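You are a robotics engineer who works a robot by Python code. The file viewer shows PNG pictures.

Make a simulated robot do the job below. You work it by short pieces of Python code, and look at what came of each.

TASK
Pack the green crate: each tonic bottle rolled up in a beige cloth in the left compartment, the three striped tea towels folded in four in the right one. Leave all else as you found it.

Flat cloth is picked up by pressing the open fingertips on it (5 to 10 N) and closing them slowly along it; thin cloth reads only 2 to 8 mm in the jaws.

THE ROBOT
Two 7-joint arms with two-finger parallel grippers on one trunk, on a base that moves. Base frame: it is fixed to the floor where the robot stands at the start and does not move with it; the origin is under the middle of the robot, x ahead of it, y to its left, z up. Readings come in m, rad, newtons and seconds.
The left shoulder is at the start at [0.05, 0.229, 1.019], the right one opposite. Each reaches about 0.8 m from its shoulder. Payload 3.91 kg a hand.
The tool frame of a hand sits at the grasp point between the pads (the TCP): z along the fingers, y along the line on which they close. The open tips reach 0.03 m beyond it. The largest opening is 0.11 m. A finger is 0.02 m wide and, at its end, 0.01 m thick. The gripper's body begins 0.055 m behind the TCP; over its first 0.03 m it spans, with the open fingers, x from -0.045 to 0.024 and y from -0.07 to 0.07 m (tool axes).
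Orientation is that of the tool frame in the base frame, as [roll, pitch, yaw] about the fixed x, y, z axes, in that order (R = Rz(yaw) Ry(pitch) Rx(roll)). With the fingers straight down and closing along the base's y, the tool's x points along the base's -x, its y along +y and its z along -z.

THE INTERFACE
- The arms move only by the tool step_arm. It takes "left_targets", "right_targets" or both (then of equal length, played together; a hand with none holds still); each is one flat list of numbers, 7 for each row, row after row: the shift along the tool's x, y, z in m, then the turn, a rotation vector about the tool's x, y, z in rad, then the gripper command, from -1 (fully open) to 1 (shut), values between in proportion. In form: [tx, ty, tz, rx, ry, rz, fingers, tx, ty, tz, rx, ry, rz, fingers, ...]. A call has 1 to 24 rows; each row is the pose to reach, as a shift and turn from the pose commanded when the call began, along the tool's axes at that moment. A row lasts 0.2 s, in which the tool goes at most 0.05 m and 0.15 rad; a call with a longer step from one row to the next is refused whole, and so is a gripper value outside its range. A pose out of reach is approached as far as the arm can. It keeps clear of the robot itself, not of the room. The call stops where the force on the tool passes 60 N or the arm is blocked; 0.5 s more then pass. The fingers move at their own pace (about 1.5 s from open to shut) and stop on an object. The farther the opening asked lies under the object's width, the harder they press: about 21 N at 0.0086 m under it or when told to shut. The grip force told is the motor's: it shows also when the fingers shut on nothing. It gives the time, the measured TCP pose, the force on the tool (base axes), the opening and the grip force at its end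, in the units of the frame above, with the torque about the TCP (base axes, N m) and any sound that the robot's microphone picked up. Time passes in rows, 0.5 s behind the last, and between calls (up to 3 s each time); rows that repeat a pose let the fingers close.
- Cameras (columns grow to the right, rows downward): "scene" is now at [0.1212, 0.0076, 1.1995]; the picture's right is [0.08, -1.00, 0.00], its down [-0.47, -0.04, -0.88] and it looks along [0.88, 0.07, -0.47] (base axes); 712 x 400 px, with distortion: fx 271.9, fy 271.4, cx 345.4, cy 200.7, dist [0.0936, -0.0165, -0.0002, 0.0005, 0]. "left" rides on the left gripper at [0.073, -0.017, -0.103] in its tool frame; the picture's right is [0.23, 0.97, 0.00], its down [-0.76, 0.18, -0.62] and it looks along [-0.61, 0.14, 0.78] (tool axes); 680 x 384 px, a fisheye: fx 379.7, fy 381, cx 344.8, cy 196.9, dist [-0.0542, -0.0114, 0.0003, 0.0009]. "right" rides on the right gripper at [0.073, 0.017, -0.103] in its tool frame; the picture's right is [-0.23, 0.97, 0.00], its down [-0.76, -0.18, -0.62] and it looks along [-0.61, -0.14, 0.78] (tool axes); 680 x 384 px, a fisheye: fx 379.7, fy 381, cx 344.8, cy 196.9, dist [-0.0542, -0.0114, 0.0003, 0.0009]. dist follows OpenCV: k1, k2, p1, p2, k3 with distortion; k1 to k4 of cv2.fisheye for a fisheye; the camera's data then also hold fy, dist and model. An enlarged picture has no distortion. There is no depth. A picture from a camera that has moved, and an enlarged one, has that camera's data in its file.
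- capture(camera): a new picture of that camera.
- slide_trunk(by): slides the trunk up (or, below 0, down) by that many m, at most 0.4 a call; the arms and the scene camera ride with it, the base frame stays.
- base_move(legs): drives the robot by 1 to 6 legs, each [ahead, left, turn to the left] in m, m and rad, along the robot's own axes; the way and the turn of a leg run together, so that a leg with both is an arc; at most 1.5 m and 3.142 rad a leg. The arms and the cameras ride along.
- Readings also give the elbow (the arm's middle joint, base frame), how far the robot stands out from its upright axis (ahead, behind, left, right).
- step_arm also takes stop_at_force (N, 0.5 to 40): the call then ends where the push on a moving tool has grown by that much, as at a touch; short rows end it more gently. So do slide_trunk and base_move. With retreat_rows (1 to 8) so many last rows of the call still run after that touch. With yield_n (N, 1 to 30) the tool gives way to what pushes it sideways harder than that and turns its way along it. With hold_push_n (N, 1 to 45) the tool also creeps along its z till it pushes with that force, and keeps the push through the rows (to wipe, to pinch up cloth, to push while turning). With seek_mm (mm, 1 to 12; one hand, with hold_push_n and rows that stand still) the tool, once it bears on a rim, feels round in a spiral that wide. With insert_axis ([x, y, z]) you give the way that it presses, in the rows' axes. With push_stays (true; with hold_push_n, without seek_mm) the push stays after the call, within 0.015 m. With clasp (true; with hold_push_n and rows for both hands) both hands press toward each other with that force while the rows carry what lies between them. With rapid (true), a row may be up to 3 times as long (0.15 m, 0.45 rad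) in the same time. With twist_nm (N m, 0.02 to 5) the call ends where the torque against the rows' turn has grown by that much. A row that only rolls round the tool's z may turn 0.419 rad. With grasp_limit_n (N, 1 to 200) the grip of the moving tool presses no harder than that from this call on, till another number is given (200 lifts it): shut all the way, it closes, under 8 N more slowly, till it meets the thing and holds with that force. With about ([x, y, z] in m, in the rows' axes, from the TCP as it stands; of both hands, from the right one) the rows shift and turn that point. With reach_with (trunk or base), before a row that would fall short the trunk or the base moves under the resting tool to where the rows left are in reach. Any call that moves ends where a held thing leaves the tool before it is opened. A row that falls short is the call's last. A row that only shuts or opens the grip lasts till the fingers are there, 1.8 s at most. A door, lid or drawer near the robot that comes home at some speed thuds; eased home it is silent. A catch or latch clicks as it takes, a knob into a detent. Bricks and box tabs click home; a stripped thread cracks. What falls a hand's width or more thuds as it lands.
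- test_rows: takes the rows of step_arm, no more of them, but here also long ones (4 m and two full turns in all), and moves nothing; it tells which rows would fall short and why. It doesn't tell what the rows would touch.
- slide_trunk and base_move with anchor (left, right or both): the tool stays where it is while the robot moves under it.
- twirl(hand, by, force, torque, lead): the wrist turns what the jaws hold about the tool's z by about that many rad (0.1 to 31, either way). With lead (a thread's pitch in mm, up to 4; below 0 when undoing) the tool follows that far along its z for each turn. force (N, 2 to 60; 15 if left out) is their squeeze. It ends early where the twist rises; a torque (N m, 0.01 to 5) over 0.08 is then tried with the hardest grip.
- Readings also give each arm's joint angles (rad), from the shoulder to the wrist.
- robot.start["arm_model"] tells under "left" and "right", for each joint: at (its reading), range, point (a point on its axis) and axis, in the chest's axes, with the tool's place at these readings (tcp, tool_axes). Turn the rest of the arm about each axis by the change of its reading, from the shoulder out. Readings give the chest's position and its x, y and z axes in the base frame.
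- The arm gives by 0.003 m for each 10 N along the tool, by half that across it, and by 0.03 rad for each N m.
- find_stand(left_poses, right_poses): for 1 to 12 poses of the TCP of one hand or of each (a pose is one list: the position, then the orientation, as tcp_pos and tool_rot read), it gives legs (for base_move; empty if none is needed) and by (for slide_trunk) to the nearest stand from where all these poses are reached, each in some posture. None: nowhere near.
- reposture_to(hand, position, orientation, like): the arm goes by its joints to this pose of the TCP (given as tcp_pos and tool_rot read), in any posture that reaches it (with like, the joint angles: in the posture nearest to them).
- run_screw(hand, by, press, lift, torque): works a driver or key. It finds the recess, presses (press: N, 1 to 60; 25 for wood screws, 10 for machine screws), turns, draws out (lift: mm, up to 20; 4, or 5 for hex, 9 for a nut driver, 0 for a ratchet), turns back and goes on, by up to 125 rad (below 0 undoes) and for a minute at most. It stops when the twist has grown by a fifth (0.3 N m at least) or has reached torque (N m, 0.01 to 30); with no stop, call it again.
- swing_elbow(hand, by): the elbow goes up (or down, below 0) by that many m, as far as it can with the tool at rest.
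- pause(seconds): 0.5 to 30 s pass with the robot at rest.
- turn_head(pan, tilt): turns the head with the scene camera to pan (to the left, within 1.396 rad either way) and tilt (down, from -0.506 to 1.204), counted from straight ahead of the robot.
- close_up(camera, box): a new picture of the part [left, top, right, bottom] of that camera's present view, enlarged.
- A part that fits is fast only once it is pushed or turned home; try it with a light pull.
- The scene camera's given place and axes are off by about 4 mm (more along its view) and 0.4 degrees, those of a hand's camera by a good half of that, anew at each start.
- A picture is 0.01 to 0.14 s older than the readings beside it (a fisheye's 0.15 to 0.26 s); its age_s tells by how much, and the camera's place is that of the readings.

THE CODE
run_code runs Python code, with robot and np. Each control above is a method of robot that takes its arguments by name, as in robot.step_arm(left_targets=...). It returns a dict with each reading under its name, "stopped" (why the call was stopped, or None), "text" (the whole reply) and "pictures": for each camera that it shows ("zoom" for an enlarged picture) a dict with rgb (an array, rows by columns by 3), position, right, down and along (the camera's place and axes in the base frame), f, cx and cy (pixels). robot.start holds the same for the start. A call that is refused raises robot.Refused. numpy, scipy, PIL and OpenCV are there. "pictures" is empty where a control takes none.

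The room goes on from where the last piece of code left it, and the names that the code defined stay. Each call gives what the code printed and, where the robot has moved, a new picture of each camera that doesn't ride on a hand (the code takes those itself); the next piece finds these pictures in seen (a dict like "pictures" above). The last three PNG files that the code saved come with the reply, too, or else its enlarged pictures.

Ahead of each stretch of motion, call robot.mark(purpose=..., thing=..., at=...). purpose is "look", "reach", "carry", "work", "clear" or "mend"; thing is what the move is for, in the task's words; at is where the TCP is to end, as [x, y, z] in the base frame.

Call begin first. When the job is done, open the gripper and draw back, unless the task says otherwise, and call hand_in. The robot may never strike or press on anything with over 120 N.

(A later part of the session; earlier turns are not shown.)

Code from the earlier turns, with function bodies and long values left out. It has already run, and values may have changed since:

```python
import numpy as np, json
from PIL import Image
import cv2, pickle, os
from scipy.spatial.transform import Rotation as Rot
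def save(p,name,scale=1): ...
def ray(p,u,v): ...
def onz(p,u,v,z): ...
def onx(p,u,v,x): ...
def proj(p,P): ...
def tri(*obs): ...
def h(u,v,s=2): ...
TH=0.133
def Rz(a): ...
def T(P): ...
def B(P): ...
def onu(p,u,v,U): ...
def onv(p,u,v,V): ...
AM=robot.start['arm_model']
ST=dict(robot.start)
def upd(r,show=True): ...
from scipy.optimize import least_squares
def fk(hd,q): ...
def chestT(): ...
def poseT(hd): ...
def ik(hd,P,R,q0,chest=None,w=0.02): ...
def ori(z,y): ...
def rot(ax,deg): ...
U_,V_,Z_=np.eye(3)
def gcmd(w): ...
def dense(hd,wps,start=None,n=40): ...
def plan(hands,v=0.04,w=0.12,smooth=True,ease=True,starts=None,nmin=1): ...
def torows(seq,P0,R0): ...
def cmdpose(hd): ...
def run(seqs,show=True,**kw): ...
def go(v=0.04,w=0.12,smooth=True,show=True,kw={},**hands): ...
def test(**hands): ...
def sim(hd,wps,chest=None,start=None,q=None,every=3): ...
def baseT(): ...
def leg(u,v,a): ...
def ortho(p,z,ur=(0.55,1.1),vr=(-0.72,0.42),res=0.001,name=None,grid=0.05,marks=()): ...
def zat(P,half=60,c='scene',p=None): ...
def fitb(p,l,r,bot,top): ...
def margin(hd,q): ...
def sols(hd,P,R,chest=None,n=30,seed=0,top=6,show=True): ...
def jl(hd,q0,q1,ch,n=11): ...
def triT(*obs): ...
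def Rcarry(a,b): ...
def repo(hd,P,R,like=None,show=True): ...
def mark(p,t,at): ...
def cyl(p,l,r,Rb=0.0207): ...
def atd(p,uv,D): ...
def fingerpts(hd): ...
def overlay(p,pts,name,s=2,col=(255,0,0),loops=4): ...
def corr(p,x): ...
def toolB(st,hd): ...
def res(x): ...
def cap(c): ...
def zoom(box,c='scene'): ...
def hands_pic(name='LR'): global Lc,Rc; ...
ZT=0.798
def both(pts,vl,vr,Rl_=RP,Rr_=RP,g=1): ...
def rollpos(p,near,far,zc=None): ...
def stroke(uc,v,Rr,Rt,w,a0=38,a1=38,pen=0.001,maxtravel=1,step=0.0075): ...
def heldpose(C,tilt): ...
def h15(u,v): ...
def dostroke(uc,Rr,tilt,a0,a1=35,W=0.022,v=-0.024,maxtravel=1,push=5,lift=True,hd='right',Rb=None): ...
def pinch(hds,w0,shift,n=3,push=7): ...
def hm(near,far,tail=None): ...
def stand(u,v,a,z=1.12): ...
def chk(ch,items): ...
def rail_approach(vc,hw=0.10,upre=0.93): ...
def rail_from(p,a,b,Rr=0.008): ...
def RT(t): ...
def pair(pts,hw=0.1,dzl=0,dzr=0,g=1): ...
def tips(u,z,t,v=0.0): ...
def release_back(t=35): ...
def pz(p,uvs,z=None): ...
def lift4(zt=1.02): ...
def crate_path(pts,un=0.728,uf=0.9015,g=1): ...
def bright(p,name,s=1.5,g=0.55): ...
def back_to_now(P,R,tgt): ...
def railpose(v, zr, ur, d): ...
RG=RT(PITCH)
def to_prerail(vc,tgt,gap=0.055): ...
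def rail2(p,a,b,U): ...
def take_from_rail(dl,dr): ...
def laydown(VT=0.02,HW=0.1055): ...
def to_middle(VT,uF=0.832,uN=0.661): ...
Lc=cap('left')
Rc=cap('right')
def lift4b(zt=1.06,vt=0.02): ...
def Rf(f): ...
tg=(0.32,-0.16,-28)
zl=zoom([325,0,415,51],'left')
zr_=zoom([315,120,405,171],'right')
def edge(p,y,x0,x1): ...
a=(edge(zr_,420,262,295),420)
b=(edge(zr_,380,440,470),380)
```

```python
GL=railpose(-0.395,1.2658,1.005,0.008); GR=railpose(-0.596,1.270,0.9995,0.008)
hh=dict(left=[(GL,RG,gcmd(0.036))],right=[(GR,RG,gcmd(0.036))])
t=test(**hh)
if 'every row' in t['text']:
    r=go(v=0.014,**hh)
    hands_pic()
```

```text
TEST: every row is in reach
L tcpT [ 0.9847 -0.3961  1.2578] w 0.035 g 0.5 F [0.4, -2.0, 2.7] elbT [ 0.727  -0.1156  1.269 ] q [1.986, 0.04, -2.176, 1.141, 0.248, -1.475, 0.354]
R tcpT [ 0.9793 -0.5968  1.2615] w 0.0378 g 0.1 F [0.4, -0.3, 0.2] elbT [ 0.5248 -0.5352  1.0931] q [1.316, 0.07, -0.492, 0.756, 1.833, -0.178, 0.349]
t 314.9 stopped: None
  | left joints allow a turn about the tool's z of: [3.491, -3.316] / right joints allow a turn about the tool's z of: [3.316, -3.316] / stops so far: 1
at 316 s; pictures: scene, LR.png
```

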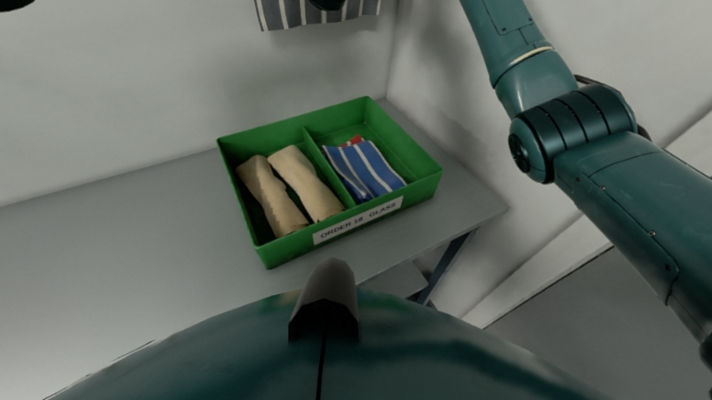

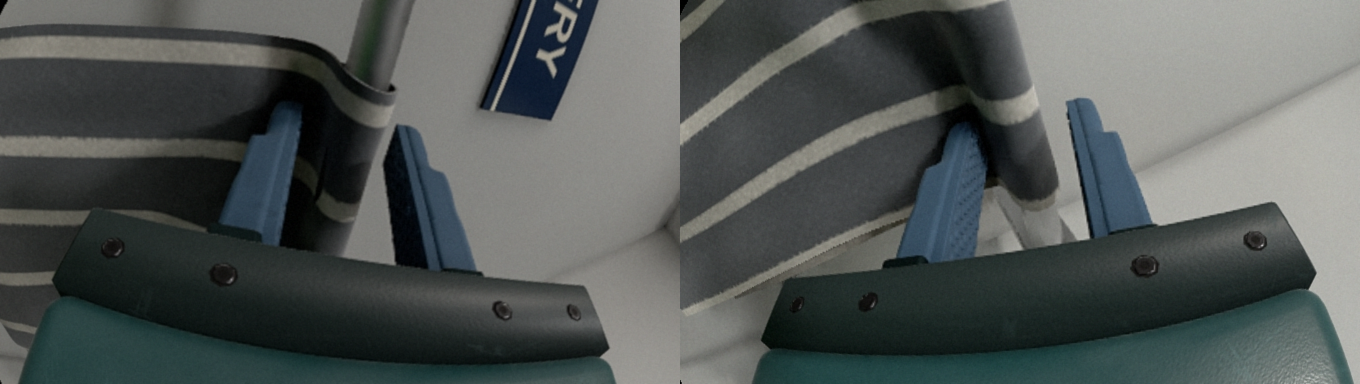

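```python
out=[]
for hd,p in(('left',Lc),('right',Rc)):
    P,R=poseT(hd); c=P+0.022*R[:,2]
    im=cv2.resize(np.asarray(p['rgb']).astype(np.uint8),None,fx=2,fy=2,interpolation=cv2.INTER_CUBIC)
    for dy,col in((0,(255,0,0)),(0.008,(0,255,0)),(-0.008,(0,255,0))):
        pts=np.array([c+dy*R[:,1]+[0,dv,0] for dv in np.linspace(-0.06,0.06,13)])
        for u,v in proj(p,pts@Rz(TH).T): cv2.circle(im,(int(2*u+.5),int(2*v+.5)),2,col,-1)
    out.append(im[0:560,450:1000])
Image.fromarray(np.hstack(out)).save('LR.png')
```

```text
at 316 s; pictures: LR.png
```

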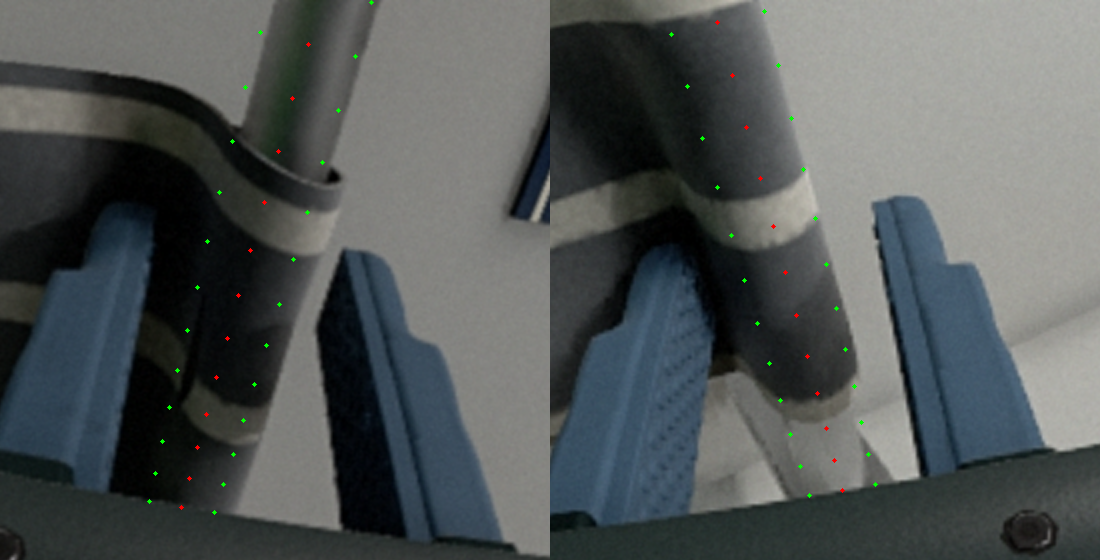

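```python
r=take_from_rail(0.0015,-0.0015)
hands_pic()
```

```text
L tcpT [ 0.9839 -0.3957  1.2589] w 0.0191 g 7.7 F [0.2, -1.8, 2.7] elbT [ 0.7272 -0.1145  1.2699] q [1.988, 0.042, -2.173, 1.145, 0.248, -1.477, 0.354]
R tcpT [ 0.98   -0.5966  1.2595] w 0.0187 g 8.1 F [-1.2, 0.0, 0.2] elbT [ 0.5244 -0.5372  1.0941] q [1.318, 0.077, -0.508, 0.756, 1.826, -0.178, 0.365]
t 319.7 stopped: None
  | left joints allow a turn about the tool's z of: [3.491, -3.316] / right joints allow a turn about the tool's z of: [3.316, -3.316] / stops so far: 1
L tcpT [ 0.9587 -0.3951  1.2496] w 0.0097 g 8.8 F [0.6, -1.9, 2.9] elbT [ 0.7275 -0.1125  1.2731] q [1.998, 0.047, -2.155, 1.246, 0.255, -1.571, 0.356]
R tcpT [ 0.9538 -0.5968  1.2504] w 0.0026 g 8.2 F [0.7, -0.4, 0.1] elbT [ 0.4871 -0.59    1.099 ] q [1.346, 0.304, -0.941, 0.979, 1.871, 0.056, 0.742]
t 322.6 stopped: None
  | left joints allow a turn about the tool's z of: [3.491, -3.491] / right joints allow a turn about the tool's z of: [3.316, -4.712] / stops so far: 1
at 323 s; pictures: scene, LR.png
```

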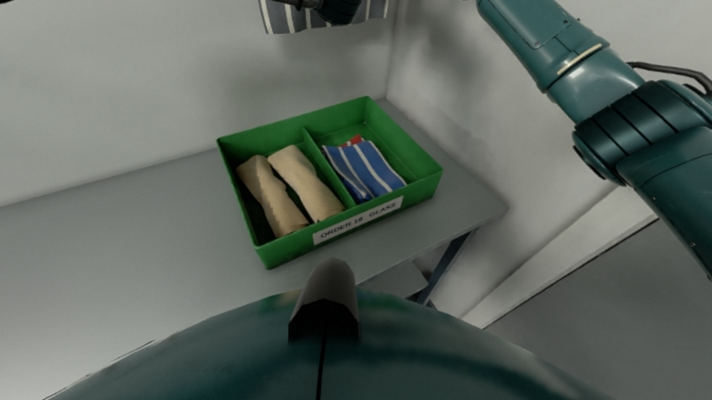

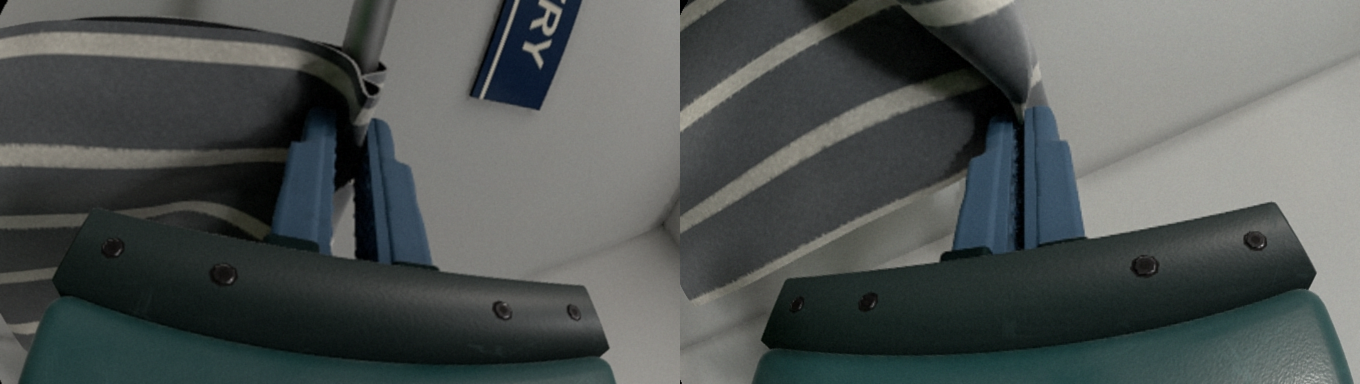

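```python
zl=zoom([270,40,430,200],'left'); zr_=zoom([260,40,420,200],'right')
Image.fromarray(np.hstack([np.clip((zl['rgb']/255.)**0.65*255,0,255),np.clip((zr_['rgb']/255.)**0.65*255,0,255)]).astype(np.uint8)).save('LR.png')
```

```text
at 323 s; pictures: LR.png
```

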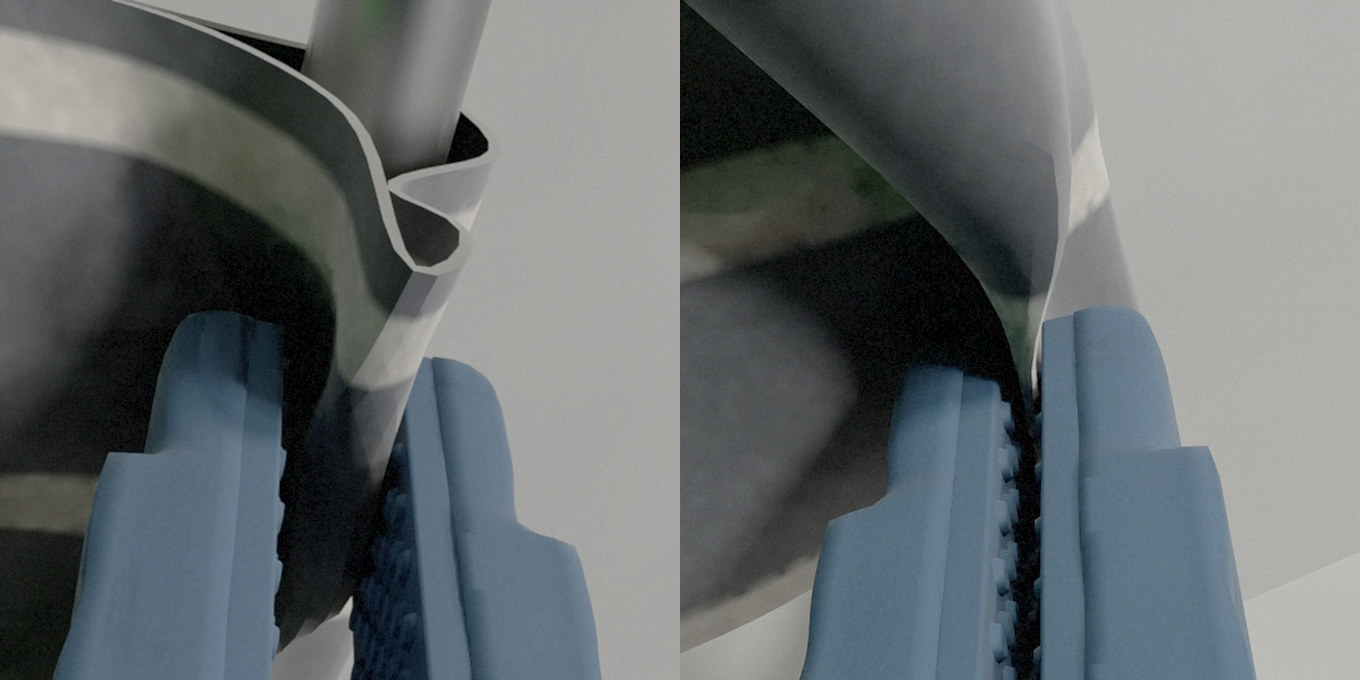

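```python
r=upd(robot.step_arm(left_targets=[0,0,0,0,0,0,1]*2,right_targets=[0,0,0,0,0,0,1]*2,grasp_limit_n=200))
hands_pic()
```

```text
L tcpT [ 0.9586 -0.3953  1.2495] w 0.007 g 16.5 F [0.6, -1.8, 3.0] elbT [ 0.7276 -0.1135  1.2731] q [1.998, 0.047, -2.155, 1.246, 0.255, -1.571, 0.356]
R tcpT [ 0.9542 -0.5966  1.2514] w 0.0024 g 20.3 F [0.6, -0.5, 0.3] elbT [ 0.4857 -0.5925  1.1049] q [1.368, 0.318, -0.99, 0.979, 1.913, 0.075, 0.747]
t 323.9 stopped: None
  | left joints allow a turn about the tool's z of: [3.491, -3.491] / right joints allow a turn about the tool's z of: [3.316, -4.712] / stops so far: 1
at 324 s; pictures: scene, LR.png
```

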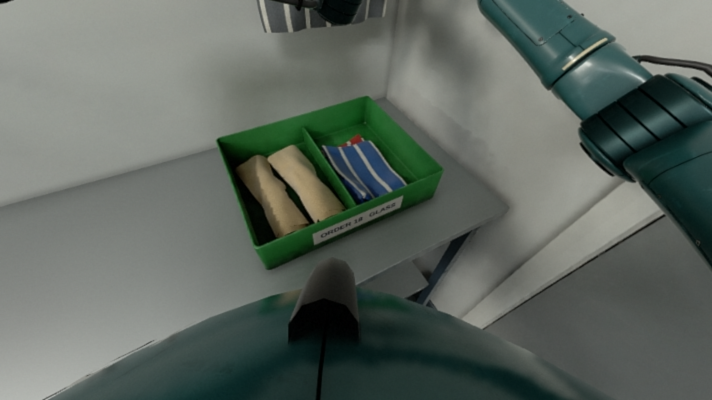

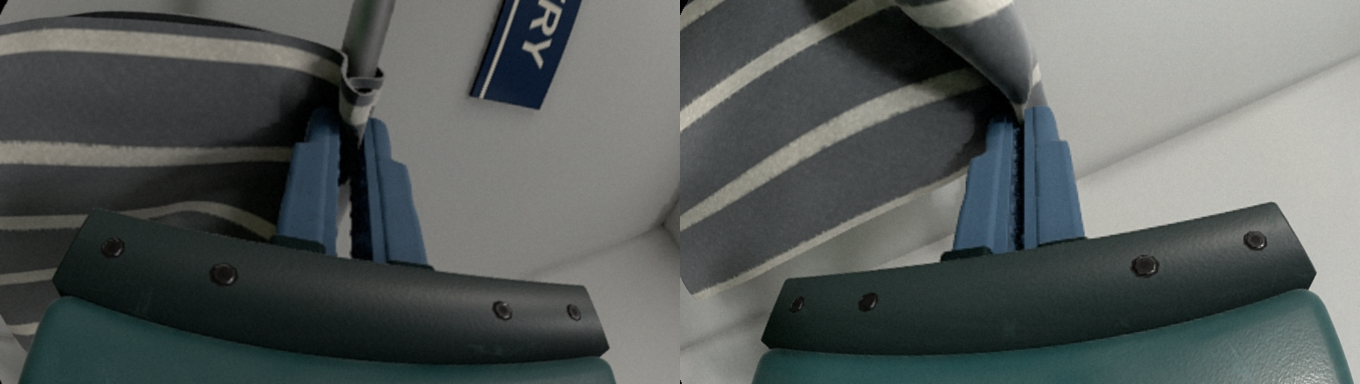

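```python
pts=[(0.94,-0.455,1.265,102),(0.882,-0.38,1.305,84),(0.80,-0.30,1.32,63),(0.785,-0.265,1.26,52)]
hp=pair(pts,0.1025,-0.003,0.003)
s=plan(hp,v=0.035); print(len(s['left']))
t=test(**s)
q=np.array(ST['right_joint angles'])
for i,(P,R,g) in enumerate(s['right']):
    q,e,er,p_=ik('right',P,R,q); sh,el,wr=p_[1],p_[3],p_[5]
    ax=(wr-sh)/np.linalg.norm(wr-sh); c=sh+ax*((el-sh)@ax); rad=np.linalg.norm(el-c)
    print(i,P.round(3),'elb',el.round(3),'worst v %.3f'%(c[1]-rad*np.sqrt(1-ax[1]**2)),q.round(2))
```

```text
11
TEST: right hand would fall short: row 5, 6, 7, 8, 9, 10, 11 (row 5: joint 3, 5 at its end (1 is at the shoulder); short by 0.034 m and 0.105 rad; another posture of the arm reaches the last pose; with reach_with the robot looks for a place from which the rows are in reach)
0 [ 0.95  -0.581  1.258] elb [ 0.473 -0.611  1.155] worst v -0.613 [ 1.56  0.4  -1.37  1.07  2.36  0.22  0.63]
1 [ 0.938 -0.553  1.27 ] elb [ 0.457 -0.615  1.221] worst v -0.619 [ 1.81  0.44 -1.73  1.21  2.81  0.32  0.53]
2 [ 0.921 -0.527  1.285] elb [ 0.44  -0.566  1.332] worst v -0.623 [ 2.25  0.3  -2.35  1.33  2.83  0.39  1.11]
3 [ 0.9   -0.503  1.299] elb [ 0.421 -0.526  1.38 ] worst v -0.625 [ 2.45  0.21 -2.54  1.42  2.83  0.32  1.35]
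4 [ 0.878 -0.478  1.309] elb [ 0.4   -0.517  1.399] worst v -0.626 [ 2.55  0.21 -2.54  1.47  2.83  0.17  1.39]
5 [ 0.853 -0.455  1.315] elb [ 0.378 -0.505  1.416] worst v -0.624 [ 2.65  0.21 -2.54  1.52  2.83  0.02  1.46]
6 [ 0.827 -0.432  1.32 ] elb [ 0.355 -0.47   1.438] worst v -0.615 [ 2.79  0.14 -2.54  1.62  1.74 -0.16  2.69]
7 [ 0.804 -0.409  1.323] elb [ 0.345 -0.494  1.433] worst v -0.605 [ 2.76  0.24 -2.35  1.63  1.92 -0.41  2.45]
8 [ 0.791 -0.387  1.309] elb [ 0.349 -0.493  1.432] worst v -0.594 [ 2.75  0.23 -2.27  1.63  2.02 -0.55  2.38]
9 [ 0.786 -0.373  1.278] elb [ 0.357 -0.487  1.432] worst v -0.591 [ 2.74  0.2  -2.26  1.67  2.04 -0.57  2.4 ]
10 [ 0.785 -0.368  1.263] elb [ 0.363 -0.484  1.431] worst v -0.589 [ 2.73  0.18 -2.26  1.68  2.05 -0.58  2.41]
at 324 s; pictures: scene
```

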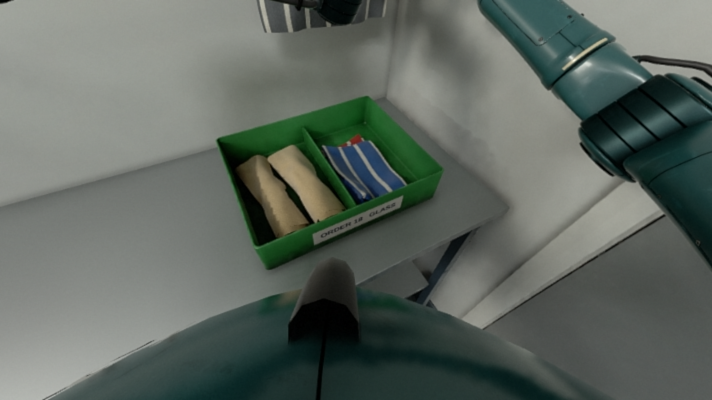

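```python
def trial(pts,v=0.035):
    hp=pair(pts,0.1025,-0.003,0.003); s=plan(hp,v=v); print(len(s['left'])); t=test(**s)
    q=np.array(ST['right_joint angles'])
    for i,(P,R,g) in enumerate(s['right']):
        q,e,er,p_=ik('right',P,R,q); sh,el,wr=p_[1],p_[3],p_[5]
        ax=(wr-sh)/np.linalg.norm(wr-sh); c=sh+ax*((el-sh)@ax); rad=np.linalg.norm(el-c)
        print(i,P.round(3),'elb',el.round(3),'worst v %.3f'%(c[1]-rad*np.sqrt(1-ax[1]**2)),q.round(2))
    return s,t
s,t=trial([(0.948,-0.488,1.268,93),(0.925,-0.452,1.285,77),(0.87,-0.385,1.30,66),(0.80,-0.31,1.305,58),(0.785,-0.27,1.26,52)])
```

```text
14
TEST: every row is in reach
0 [ 0.954 -0.596  1.256] elb [ 0.477 -0.608  1.147] worst v -0.611 [ 1.52  0.39 -1.29  1.    2.23  0.15  0.71]
1 [ 0.952 -0.594  1.263] elb [ 0.466 -0.612  1.206] worst v -0.614 [ 1.75  0.42 -1.67  1.03  2.57  0.17  0.71]
2 [ 0.948 -0.591  1.27 ] elb [ 0.458 -0.601  1.256] worst v -0.614 [ 1.95  0.39 -1.97  1.04  2.8   0.13  0.77]
3 [ 0.943 -0.583  1.277] elb [ 0.453 -0.578  1.303] worst v -0.613 [ 2.13  0.32 -2.24  1.06  2.83  0.07  1.  ]
4 [ 0.933 -0.566  1.284] elb [ 0.446 -0.552  1.34 ] worst v -0.611 [ 2.28  0.25 -2.43  1.1   2.83 -0.02  1.21]
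5 [ 0.918 -0.545  1.291] elb [ 0.436 -0.527  1.368] worst v -0.609 [ 2.39  0.19 -2.54  1.16  2.83 -0.11  1.35]
6 [ 0.898 -0.52   1.297] elb [ 0.419 -0.516  1.387] worst v -0.610 [ 2.48  0.18 -2.54  1.25  2.56 -0.18  1.67]
7 [ 0.877 -0.495  1.302] elb [ 0.403 -0.503  1.404] worst v -0.609 [ 2.57  0.17 -2.54  1.33  2.49 -0.25  1.79]
8 [ 0.855 -0.472  1.305] elb [ 0.385 -0.49   1.419] worst v -0.609 [ 2.65  0.16 -2.54  1.42  2.47 -0.29  1.88]
9 [ 0.831 -0.449  1.306] elb [ 0.366 -0.476  1.432] worst v -0.609 [ 2.74  0.15 -2.54  1.5   2.47 -0.32  1.93]
10 [ 0.809 -0.426  1.308] elb [ 0.349 -0.462  1.442] worst v -0.606 [ 2.82  0.13 -2.52  1.57  2.5  -0.37  1.97]
11 [ 0.793 -0.399  1.301] elb [ 0.342 -0.447  1.448] worst v -0.597 [ 2.86  0.1  -2.5   1.61  2.53 -0.43  2.01]
12 [ 0.786 -0.38   1.276] elb [ 0.345 -0.432  1.45 ] worst v -0.594 [ 2.88  0.05 -2.5   1.66  2.54 -0.41  2.05]
13 [ 0.785 -0.372  1.263] elb [ 0.348 -0.426  1.45 ] worst v -0.592 [ 2.88  0.03 -2.5   1.68  2.55 -0.4   2.07]
at 324 s; pictures: scene
```

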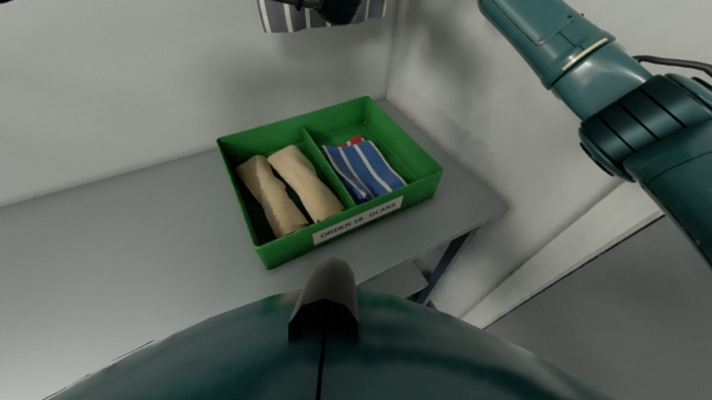

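```python
def swivel(hd,q,P,R,ze):
    c,Rc_=chestT(); Pl=Rc_.T@(P-c); Rl=Rc_.T@R; rg=np.array(AM[hd]['range'])
    z0=(fk(hd,q)[2]@Rc_.T+c)[3][2]
    for z in np.linspace(z0,ze,12):
        q0=q.copy()
        def f(x):
            p,r,pts=fk(hd,x); e=(pts@Rc_.T+c)[3]
            return np.r_[(p-Pl)*10,Rot.from_matrix(r@Rl.T).as_rotvec()*2,(e[2]-z)*3,0.002*(x-q0)]
        q=least_squares(f,q0,bounds=(rg[:,0]+.03,rg[:,1]-.03)).x
    return q,(fk(hd,q)[2]@Rc_.T+c)[3]
P,R=poseT('right')
for ze in(1.07,1.05,1.035):
    q,e=swivel('right',np.array(ST['right_joint angles']),P,R,ze); print(ze,q.round(2),e.round(3))
q0,e=swivel('right',np.array(ST['right_joint angles']),P,R,1.05)
for pts in([(0.94,-0.47,1.265,100),(0.885,-0.41,1.30,82),(0.80,-0.335,1.31,62),(0.785,-0.30,1.26,52)],):
    hp=pair(pts,0.1025,-0.003,0.003); s=plan(hp,v=0.035); q=q0.copy()
    for i,(P,R,g) in enumerate(s['right']):
        q,e,er,p_=ik('right',P,R,q); print(i,P.round(3),'elb',p_[3].round(3),q.round(2),'%.3f'%e)
```

```text
1.07 [ 1.29  0.26 -0.81  0.98  2.83  0.02 -0.33] [ 0.492 -0.58   1.085]
1.05 [ 1.28  0.25 -0.78  0.99  2.83  0.02 -0.37] [ 0.493 -0.577  1.08 ]
1.035 [ 1.26  0.24 -0.76  0.99  2.83  0.01 -0.39] [ 0.494 -0.575  1.077]
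0 [ 0.951 -0.589  1.257] elb [ 0.48  -0.602  1.121] [ 1.43  0.36 -1.08  1.04  2.83  0.11 -0.07] 0.000
1 [ 0.94  -0.573  1.268] elb [ 0.457 -0.619  1.209] [ 1.77  0.45 -1.65  1.15  2.83  0.24  0.44] 0.000
2 [ 0.925 -0.553  1.281] elb [ 0.439 -0.587  1.309] [ 2.16  0.37 -2.23  1.26  2.83  0.29  0.97] 0.000
3 [ 0.904 -0.532  1.295] elb [ 0.421 -0.541  1.37 ] [ 2.41  0.25 -2.52  1.36  2.83  0.25  1.3 ] 0.000
4 [ 0.882 -0.51   1.304] elb [ 0.401 -0.531  1.39 ] [ 2.51  0.25 -2.54  1.42  2.83  0.11  1.35] 0.002
5 [ 0.857 -0.489  1.308] elb [ 0.384 -0.569  1.372] [ 2.45  0.41 -2.22  1.52  1.26 -0.34  2.74] 0.000
6 [ 0.831 -0.469  1.311] elb [ 0.368 -0.568  1.381] [ 2.51  0.43 -2.17  1.59  1.48 -0.45  2.57] 0.000
7 [ 0.807 -0.447  1.313] elb [ 0.359 -0.565  1.388] [ 2.55  0.44 -2.11  1.63  1.65 -0.59  2.45] 0.000
8 [ 0.793 -0.424  1.304] elb [ 0.361 -0.557  1.393] [ 2.56  0.41 -2.06  1.63  1.77 -0.71  2.39] 0.000
9 [ 0.786 -0.409  1.276] elb [ 0.368 -0.551  1.394] [ 2.55  0.38 -2.07  1.67  1.8  -0.75  2.42] 0.000
10 [ 0.785 -0.402  1.263] elb [ 0.373 -0.548  1.394] [ 2.54  0.36 -2.07  1.68  1.8  -0.75  2.43] 0.000
at 324 s; pictures: none, as the robot has not moved
```

```python
mark('carry','grey striped tea towel',[0.825,-0.158,1.25])
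r=upd(robot.base_move(legs=[leg(0.285,0.26,np.radians(-45))]))
print(baseT())
hands_pic()
```

```text
L tcpT [ 0.8271 -0.1556  1.2497] w 0.007 g 16.6 F [-0.2, -1.9, 2.9] elbT [0.6882 0.1822 1.273 ] q [1.998, 0.047, -2.155, 1.246, 0.255, -1.571, 0.356]
R tcpT [ 0.7639 -0.3469  1.2509] w 0.0024 g 20.7 F [0.7, -0.3, 0.2] elbT [ 0.3175 -0.2058  1.105 ] q [1.368, 0.316, -0.986, 0.979, 1.911, 0.073, 0.747]
t 327.9 stopped: None
  | stops so far: 1
(np.float64(0.2895137659207069), np.float64(0.2560695595778814), -0.779)
at 329 s; pictures: scene, LR.png
```

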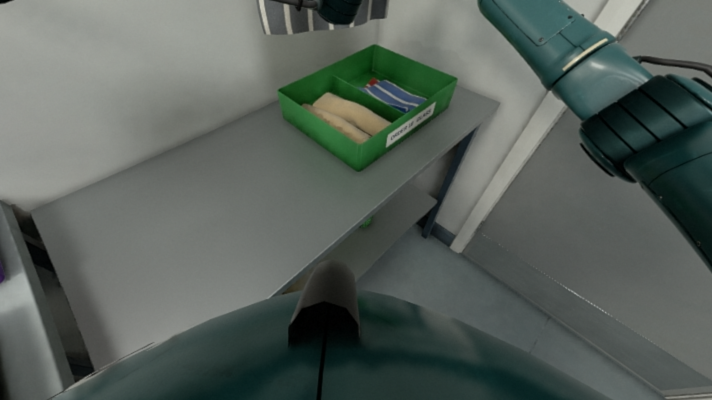

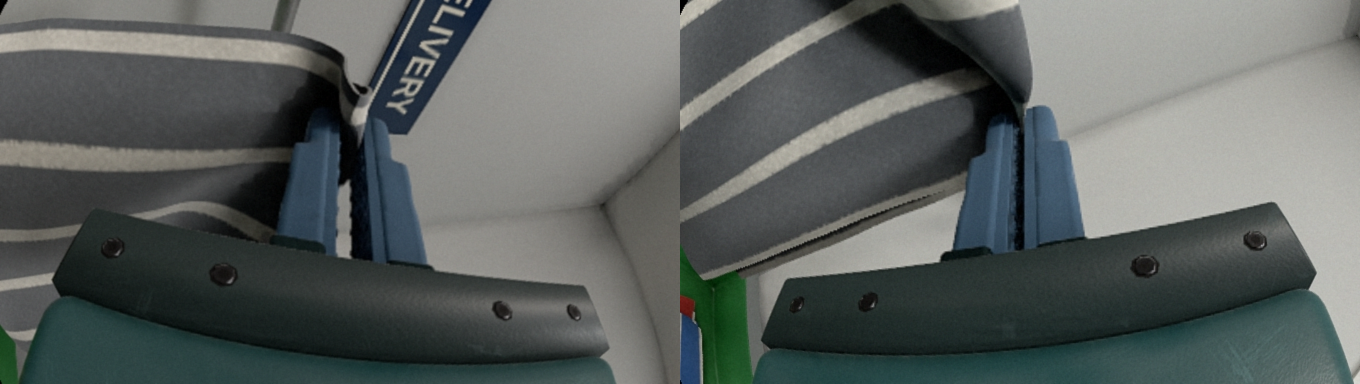

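```python
p=cap('scene'); z=zoom([240,0,400,90],'scene'); save(z,'z',1.3)
zr_=zoom([0,170,200,330],'right'); save(zr_,'zr',1)
def yawed(u,v,z,t,a,hw,dzl=0,dzr=0):
    M=rot(Z_,a); c=np.array([u,v,z])
    return {'left':(c+M@[0,hw,dzl],M@RT(t),1),'right':(c+M@[0,-hw,dzr],M@RT(t),1)}
hl=laydown(0.02)
w1=yawed(0.79,-0.215,1.225,92,-10,0.102); w2=yawed(0.795,-0.10,1.20,66,-5,0.104)
for hd in hl: hl[hd]=[w1[hd],w2[hd]]+hl[hd]
s=plan(hl,v=0.03); print(len(s['left']))
t=test(**{hd:s[hd][:24] for hd in s})
for hd in s:
    q=np.array(ST[hd+'_joint angles'])
    for i,(P,R,g) in enumerate(s[hd]):
        q,e,er,p_=ik(hd,P,R,q)
        if i%2==0: print(i,P.round(3),'elb',p_[3].round(3),q.round(2),'%.3f'%e)
```

```text
28
TEST: every row is in reach
0 [ 0.822 -0.15   1.245] elb [0.689 0.184 1.276] [ 2.01  0.05 -2.12  1.28  0.31 -1.6   0.33] 0.000
2 [ 0.809 -0.121  1.228] elb [0.697 0.198 1.284] [ 2.03  0.11 -2.02  1.39  0.5  -1.71  0.26] 0.000
4 [ 0.805 -0.071  1.214] elb [0.72  0.234 1.292] [ 2.06  0.25 -1.91  1.57  0.69 -1.8   0.24] 0.000
6 [ 0.804 -0.013  1.204] elb [0.744 0.281 1.293] [ 2.08  0.41 -1.82  1.75  0.87 -1.87  0.24] 0.000
8 [0.805 0.045 1.192] elb [0.762 0.334 1.286] [ 2.1   0.6  -1.77  1.92  0.99 -1.89  0.23] 0.000
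10 [0.809 0.103 1.18 ] elb [0.773 0.392 1.273] [ 2.12  0.79 -1.73  2.08  1.08 -1.89  0.21] 0.000
12 [0.823 0.136 1.147] elb [0.778 0.43  1.25 ] [ 2.09  0.93 -1.74  2.12  1.14 -1.84  0.17] 0.000
14 [0.849 0.129 1.101] elb [0.784 0.425 1.232] [ 1.99  0.94 -1.81  2.08  1.03 -1.76  0.21] 0.000
16 [0.861 0.126 1.047] elb [0.79  0.417 1.212] [ 1.89  0.92 -1.87  2.05  0.94 -1.69  0.29] 0.000
18 [0.822 0.126 1.002] elb [0.793 0.401 1.197] [ 1.8   0.88 -1.9   2.13  0.91 -1.72  0.45] 0.000
20 [0.777 0.126 0.964] elb [0.795 0.377 1.18 ] [ 1.71  0.81 -1.92  2.21  0.9  -1.75  0.62] 0.000
22 [0.735 0.126 0.923] elb [0.794 0.348 1.157] [ 1.61  0.72 -1.94  2.24  0.88 -1.78  0.77] 0.000
24 [0.694 0.126 0.88 ] elb [0.788 0.319 1.126] [ 1.49  0.62 -1.97  2.24  0.83 -1.79  0.91] 0.000
26 [0.653 0.126 0.838] elb [0.775 0.291 1.092] [ 1.37  0.51 -2.    2.21  0.78 -1.79  1.02] 0.000
0 [ 0.765 -0.344  1.245] elb [ 0.307 -0.215  1.128] [ 1.46  0.37 -1.18  0.99  2.08  0.09  0.75] 0.000
2 [ 0.771 -0.321  1.228] elb [ 0.292 -0.219  1.202] [ 1.74  0.42 -1.7   1.05  2.43  0.06  0.87] 0.000
4 [ 0.778 -0.276  1.214] elb [ 0.299 -0.191  1.278] [ 2.03  0.33 -2.14  1.14  2.64 -0.    1.07] 0.000
6 [ 0.784 -0.22   1.204] elb [ 0.317 -0.148  1.328] [ 2.22  0.17 -2.36  1.19  2.75 -0.12  1.24] 0.000
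8 [ 0.789 -0.164  1.192] elb [ 0.335 -0.103  1.357] [ 2.33  0.02 -2.47  1.24  2.81 -0.2   1.38] 0.000
10 [ 0.792 -0.107  1.18 ] elb [ 0.351 -0.058  1.373] [ 2.42 -0.12 -2.51  1.27  2.83 -0.26  1.53] 0.000
12 [ 0.807 -0.074  1.147] elb [ 0.378 -0.039  1.357] [ 2.36 -0.23 -2.51  1.17  2.83 -0.4   1.58] 0.000
14 [ 0.843 -0.081  1.101] elb [ 0.413 -0.049  1.304] [ 2.16 -0.28 -2.51  0.94  2.8  -0.43  1.5 ] 0.000
16 [ 0.861 -0.085  1.047] elb [ 0.434 -0.056  1.256] [ 1.98 -0.32 -2.51  0.8   2.78 -0.43  1.41] 0.000
18 [ 0.822 -0.085  1.002] elb [ 0.42  -0.072  1.271] [ 2.03 -0.24 -2.54  1.08  2.67 -0.27  1.53] 0.000
20 [ 0.777 -0.085  0.964] elb [ 0.405 -0.091  1.28 ] [ 2.05 -0.16 -2.54  1.31  2.24 -0.16  1.92] 0.000
22 [ 0.735 -0.085  0.923] elb [ 0.39  -0.12   1.268] [ 2.   -0.06 -2.5   1.47  1.43 -0.18  2.62] 0.000
24 [ 0.694 -0.085  0.88 ] elb [ 0.368 -0.161  1.232] [ 1.87  0.09 -2.4   1.59  1.06 -0.32  2.81] 0.000
26 [ 0.653 -0.085  0.838] elb [ 0.349 -0.186  1.199] [ 1.76  0.19 -2.37  1.68  0.85 -0.41  2.88] 0.000
at 332 s; pictures: scene, z.png, zr.png
```

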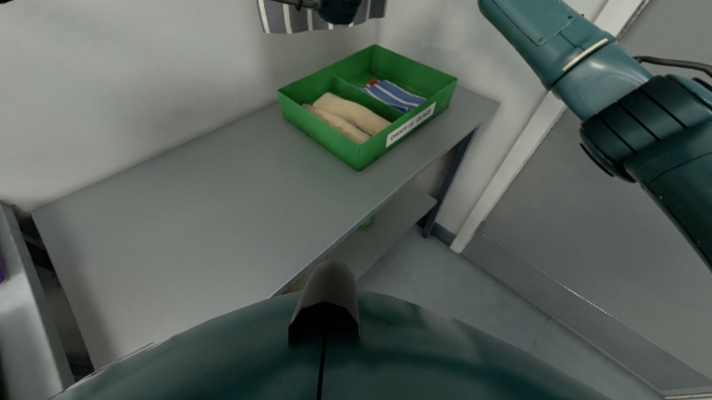

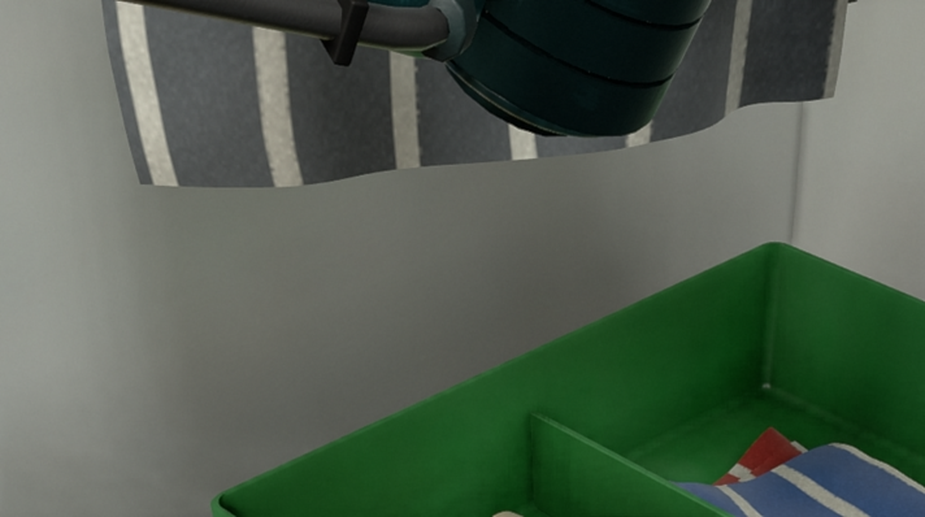

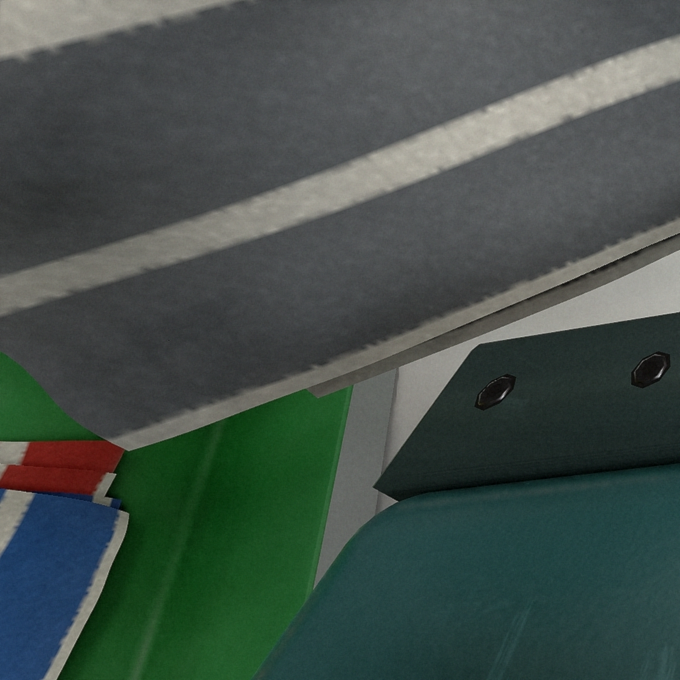

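```python
print('front R',triT((zr_,130,450),(z,834/1.3,97/1.3)))
print('back R',triT((zr_,316,398),(z,849/1.3,3/1.3)))
z3=zoom([370,0,410,23],'scene'); save(z3,'z3',1)
zl=zoom([0,150,200,384],'left'); save(zl,'zl',1)
```

```text
front R (array([ 0.7911, -0.3725,  1.0557]), [0.0014, 0.0014])
back R (array([ 0.799 , -0.3883,  1.0812]), [0.0027, 0.0027])
at 332 s; pictures: z3.png, zl.png
```

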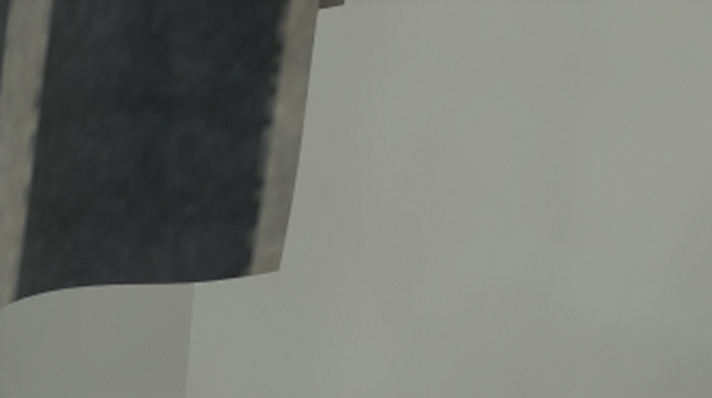

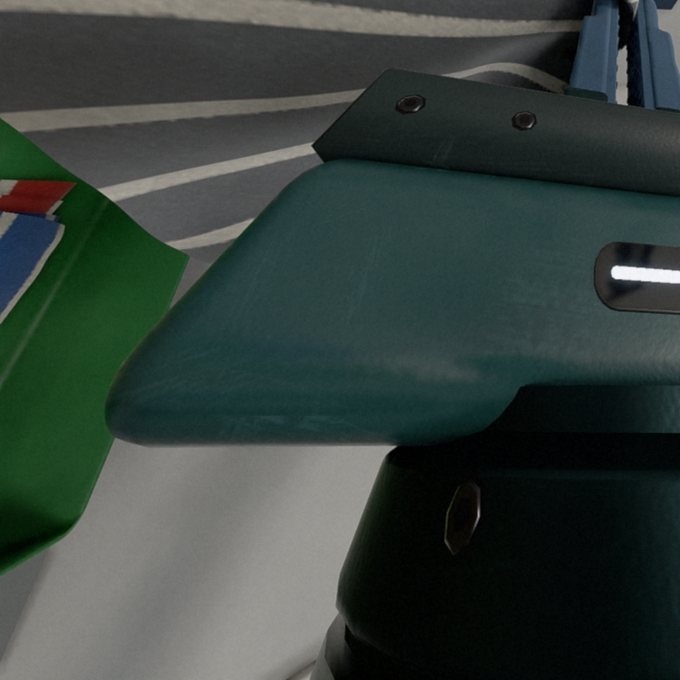

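```python
def show(s,every=2,hds=('right',)):
    for hd in hds:
        q=np.array(ST[hd+'_joint angles'])
        for i,(P,R,g) in enumerate(s[hd]):
            q,e,er,p_=ik(hd,P,R,q)
            if i%every==0: print(i,P.round(3),'elb',p_[3].round(3),q.round(2),'%.3f'%e)
hl=laydown(0.02)
w0=yawed(0.792,-0.215,1.215,98,-6,0.1015); w1=yawed(0.785,-0.175,1.175,82,1,0.1025); w2=yawed(0.79,-0.075,1.165,60,0,0.104)
l0=pair([tips(0.835,1.115,48,0.02)],0.1055)
for hd in hl: hl[hd]=[w0[hd],w1[hd],w2[hd],l0[hd][0]]+hl[hd][1:]
s=plan(hl,v=0.028); print(len(s['left']))
t=test(**{hd:s[hd][:24] for hd in s})
show(s,2,('right','left'))
```

```text
29
TEST: every row is in reach
0 [ 0.769 -0.341  1.243] elb [ 0.317 -0.206  1.107] [ 1.38  0.32 -1.01  0.98  1.93  0.02  0.76] 0.000
2 [ 0.782 -0.315  1.214] elb [ 0.316 -0.208  1.116] [ 1.41  0.33 -1.06  0.96  1.96 -0.2   0.81] 0.000
4 [ 0.786 -0.287  1.18 ] elb [ 0.31  -0.214  1.14 ] [ 1.5   0.36 -1.27  1.    1.91 -0.33  1.03] 0.000
6 [ 0.788 -0.241  1.17 ] elb [ 0.31  -0.213  1.188] [ 1.68  0.36 -1.53  1.1   1.73 -0.42  1.46] 0.000
8 [ 0.79  -0.188  1.166] elb [ 0.323 -0.198  1.226] [ 1.81  0.3  -1.65  1.17  1.63 -0.58  1.75] 0.000
10 [ 0.795 -0.136  1.157] elb [ 0.341 -0.179  1.244] [ 1.88  0.21 -1.7   1.21  1.6  -0.68  1.9 ] 0.000
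12 [ 0.809 -0.088  1.14 ] elb [ 0.371 -0.151  1.25 ] [ 1.89  0.08 -1.72  1.15  1.61 -0.77  1.97] 0.000
14 [ 0.843 -0.085  1.099] elb [ 0.405 -0.125  1.221] [ 1.8  -0.06 -1.72  0.94  1.64 -0.77  1.86] 0.000
16 [ 0.862 -0.085  1.05 ] elb [ 0.424 -0.107  1.189] [ 1.7  -0.14 -1.74  0.79  1.64 -0.72  1.78] 0.000
18 [ 0.828 -0.085  1.007] elb [ 0.401 -0.139  1.186] [ 1.69 -0.02 -1.83  1.04  1.52 -0.65  1.98] 0.000
20 [ 0.787 -0.085  0.972] elb [ 0.377 -0.164  1.187] [ 1.7   0.09 -1.91  1.26  1.39 -0.62  2.16] 0.000
22 [ 0.747 -0.085  0.935] elb [ 0.357 -0.183  1.179] [ 1.68  0.18 -1.96  1.43  1.25 -0.61  2.3 ] 0.000
24 [ 0.708 -0.085  0.896] elb [ 0.338 -0.197  1.165] [ 1.63  0.25 -2.01  1.55  1.11 -0.61  2.42] 0.000
26 [ 0.674 -0.085  0.854] elb [ 0.324 -0.207  1.145] [ 1.57  0.31 -2.04  1.63  0.99 -0.62  2.49] 0.000
28 [ 0.641 -0.085  0.833] elb [ 0.303 -0.217  1.132] [ 1.53  0.38 -2.06  1.72  0.87 -0.64  2.56] 0.000
0 [ 0.821 -0.146  1.242] elb [0.689 0.183 1.275] [ 2.    0.05 -2.13  1.28  0.3  -1.63  0.34] 0.000
2 [ 0.802 -0.113  1.214] elb [0.691 0.185 1.273] [ 1.99  0.06 -2.05  1.37  0.47 -1.83  0.3 ] 0.000
4 [ 0.785 -0.082  1.18 ] elb [0.702 0.191 1.265] [ 1.96  0.11 -1.94  1.46  0.63 -1.96  0.32] 0.000
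6 [ 0.785 -0.034  1.17 ] elb [0.727 0.233 1.277] [ 2.01  0.26 -1.87  1.65  0.84 -1.98  0.36] 0.000
8 [0.789 0.02  1.166] elb [0.754 0.289 1.278] [ 2.03  0.46 -1.78  1.83  0.99 -1.97  0.36] 0.000
10 [0.796 0.073 1.157] elb [0.772 0.343 1.269] [ 2.04  0.65 -1.74  1.99  1.07 -1.97  0.35] 0.000
12 [0.809 0.123 1.14 ] elb [0.78  0.4   1.252] [ 2.04  0.84 -1.72  2.11  1.13 -1.92  0.3 ] 0.000
14 [0.843 0.126 1.099] elb [0.786 0.414 1.23 ] [ 1.96  0.9  -1.78  2.07  1.03 -1.8   0.26] 0.000
16 [0.862 0.126 1.05 ] elb [0.79  0.417 1.209] [ 1.87  0.93 -1.85  2.04  0.93 -1.7   0.28] 0.000
18 [0.828 0.126 1.007] elb [0.793 0.404 1.195] [ 1.79  0.89 -1.88  2.12  0.9  -1.72  0.43] 0.000
20 [0.787 0.126 0.972] elb [0.795 0.383 1.181] [ 1.72  0.83 -1.89  2.19  0.9  -1.76  0.58] 0.000
22 [0.747 0.126 0.935] elb [0.795 0.358 1.16 ] [ 1.62  0.75 -1.91  2.23  0.88 -1.78  0.72] 0.000
24 [0.708 0.126 0.896] elb [0.791 0.331 1.134] [ 1.52  0.66 -1.94  2.24  0.84 -1.8   0.85] 0.000
26 [0.674 0.126 0.854] elb [0.782 0.307 1.103] [ 1.41  0.57 -1.97  2.22  0.79 -1.79  0.96] 0.000
28 [0.641 0.126 0.833] elb [0.77  0.284 1.08 ] [ 1.33  0.48 -1.99  2.2   0.77 -1.83  1.05] 0.000
at 332 s; pictures: scene
```

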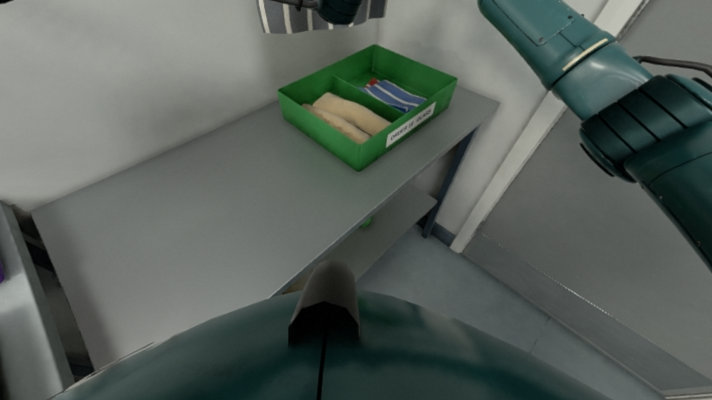

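```python
mark('carry','grey striped tea towel',[0.641,0.126,0.833])
r=run(s)
hands_pic(); p=cap('scene'); ortho(p,ZT+0.003,(0.55,1.0),(-0.3,0.3),0.0008,'o')
```

```text
L tcpT [0.6412 0.1245 0.8321] w 0.007 g 16.6 F [0.3, 0.1, -0.3] elbT [0.7653 0.253  1.125 ] q [1.51, 0.387, -2.162, 2.196, 0.887, -1.691, 1.182]
R tcpT [ 0.6415 -0.0854  0.8326] w 0.0024 g 20.7 F [0.1, -0.5, 0.3] elbT [ 0.303  -0.2172  1.1322] q [1.531, 0.382, -2.059, 1.714, 0.881, -0.628, 2.55]
t 338.9 stopped: None
  | left joints allow a turn about the tool's z of: [4.363, -2.094] / right joints allow a turn about the tool's z of: [1.745, -6.283] / stops so far: 1
at 339 s; pictures: scene, LR.png, o.png
```

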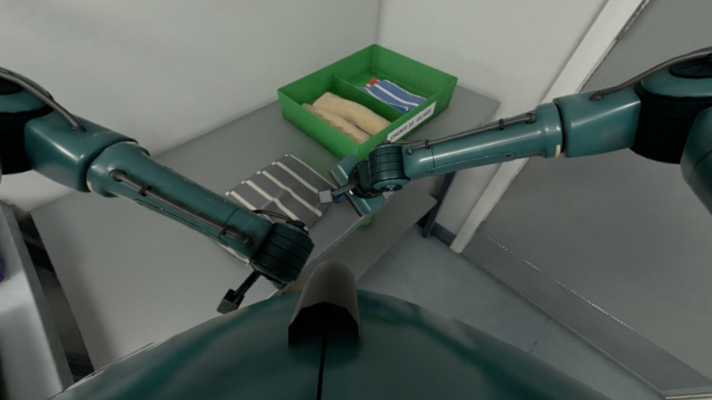

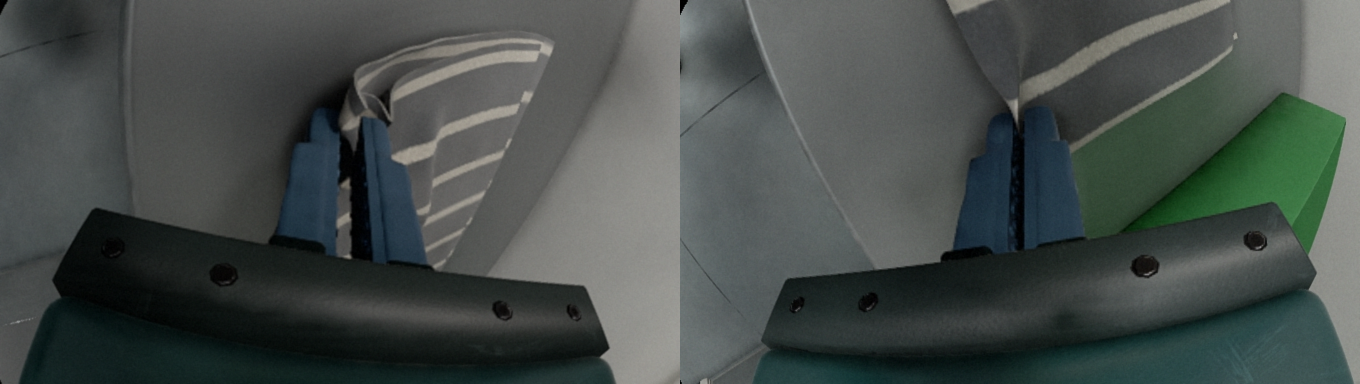

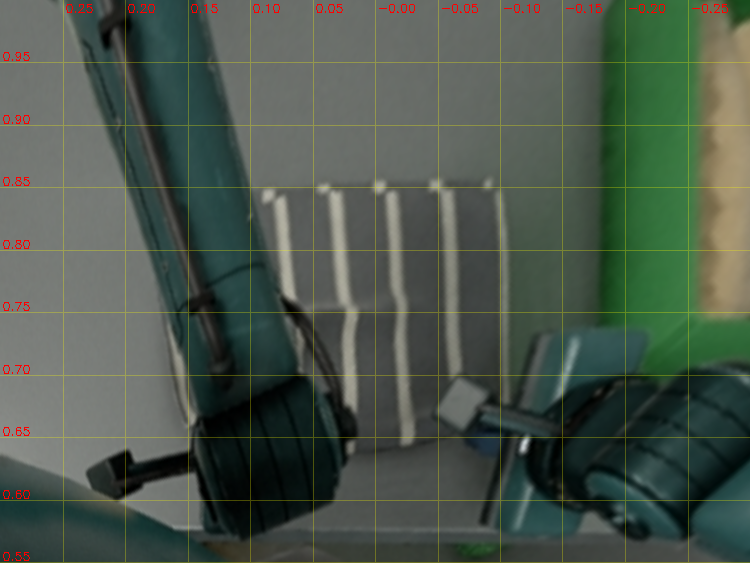

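```python
zl=zoom([320,20,580,280],'left'); save(zl,'zl',1.3)
z=zat([0.76,0.02,0.80],65); save(z,'z',1.3)
```

```text
at 339 s; pictures: zl.png, z.png
```

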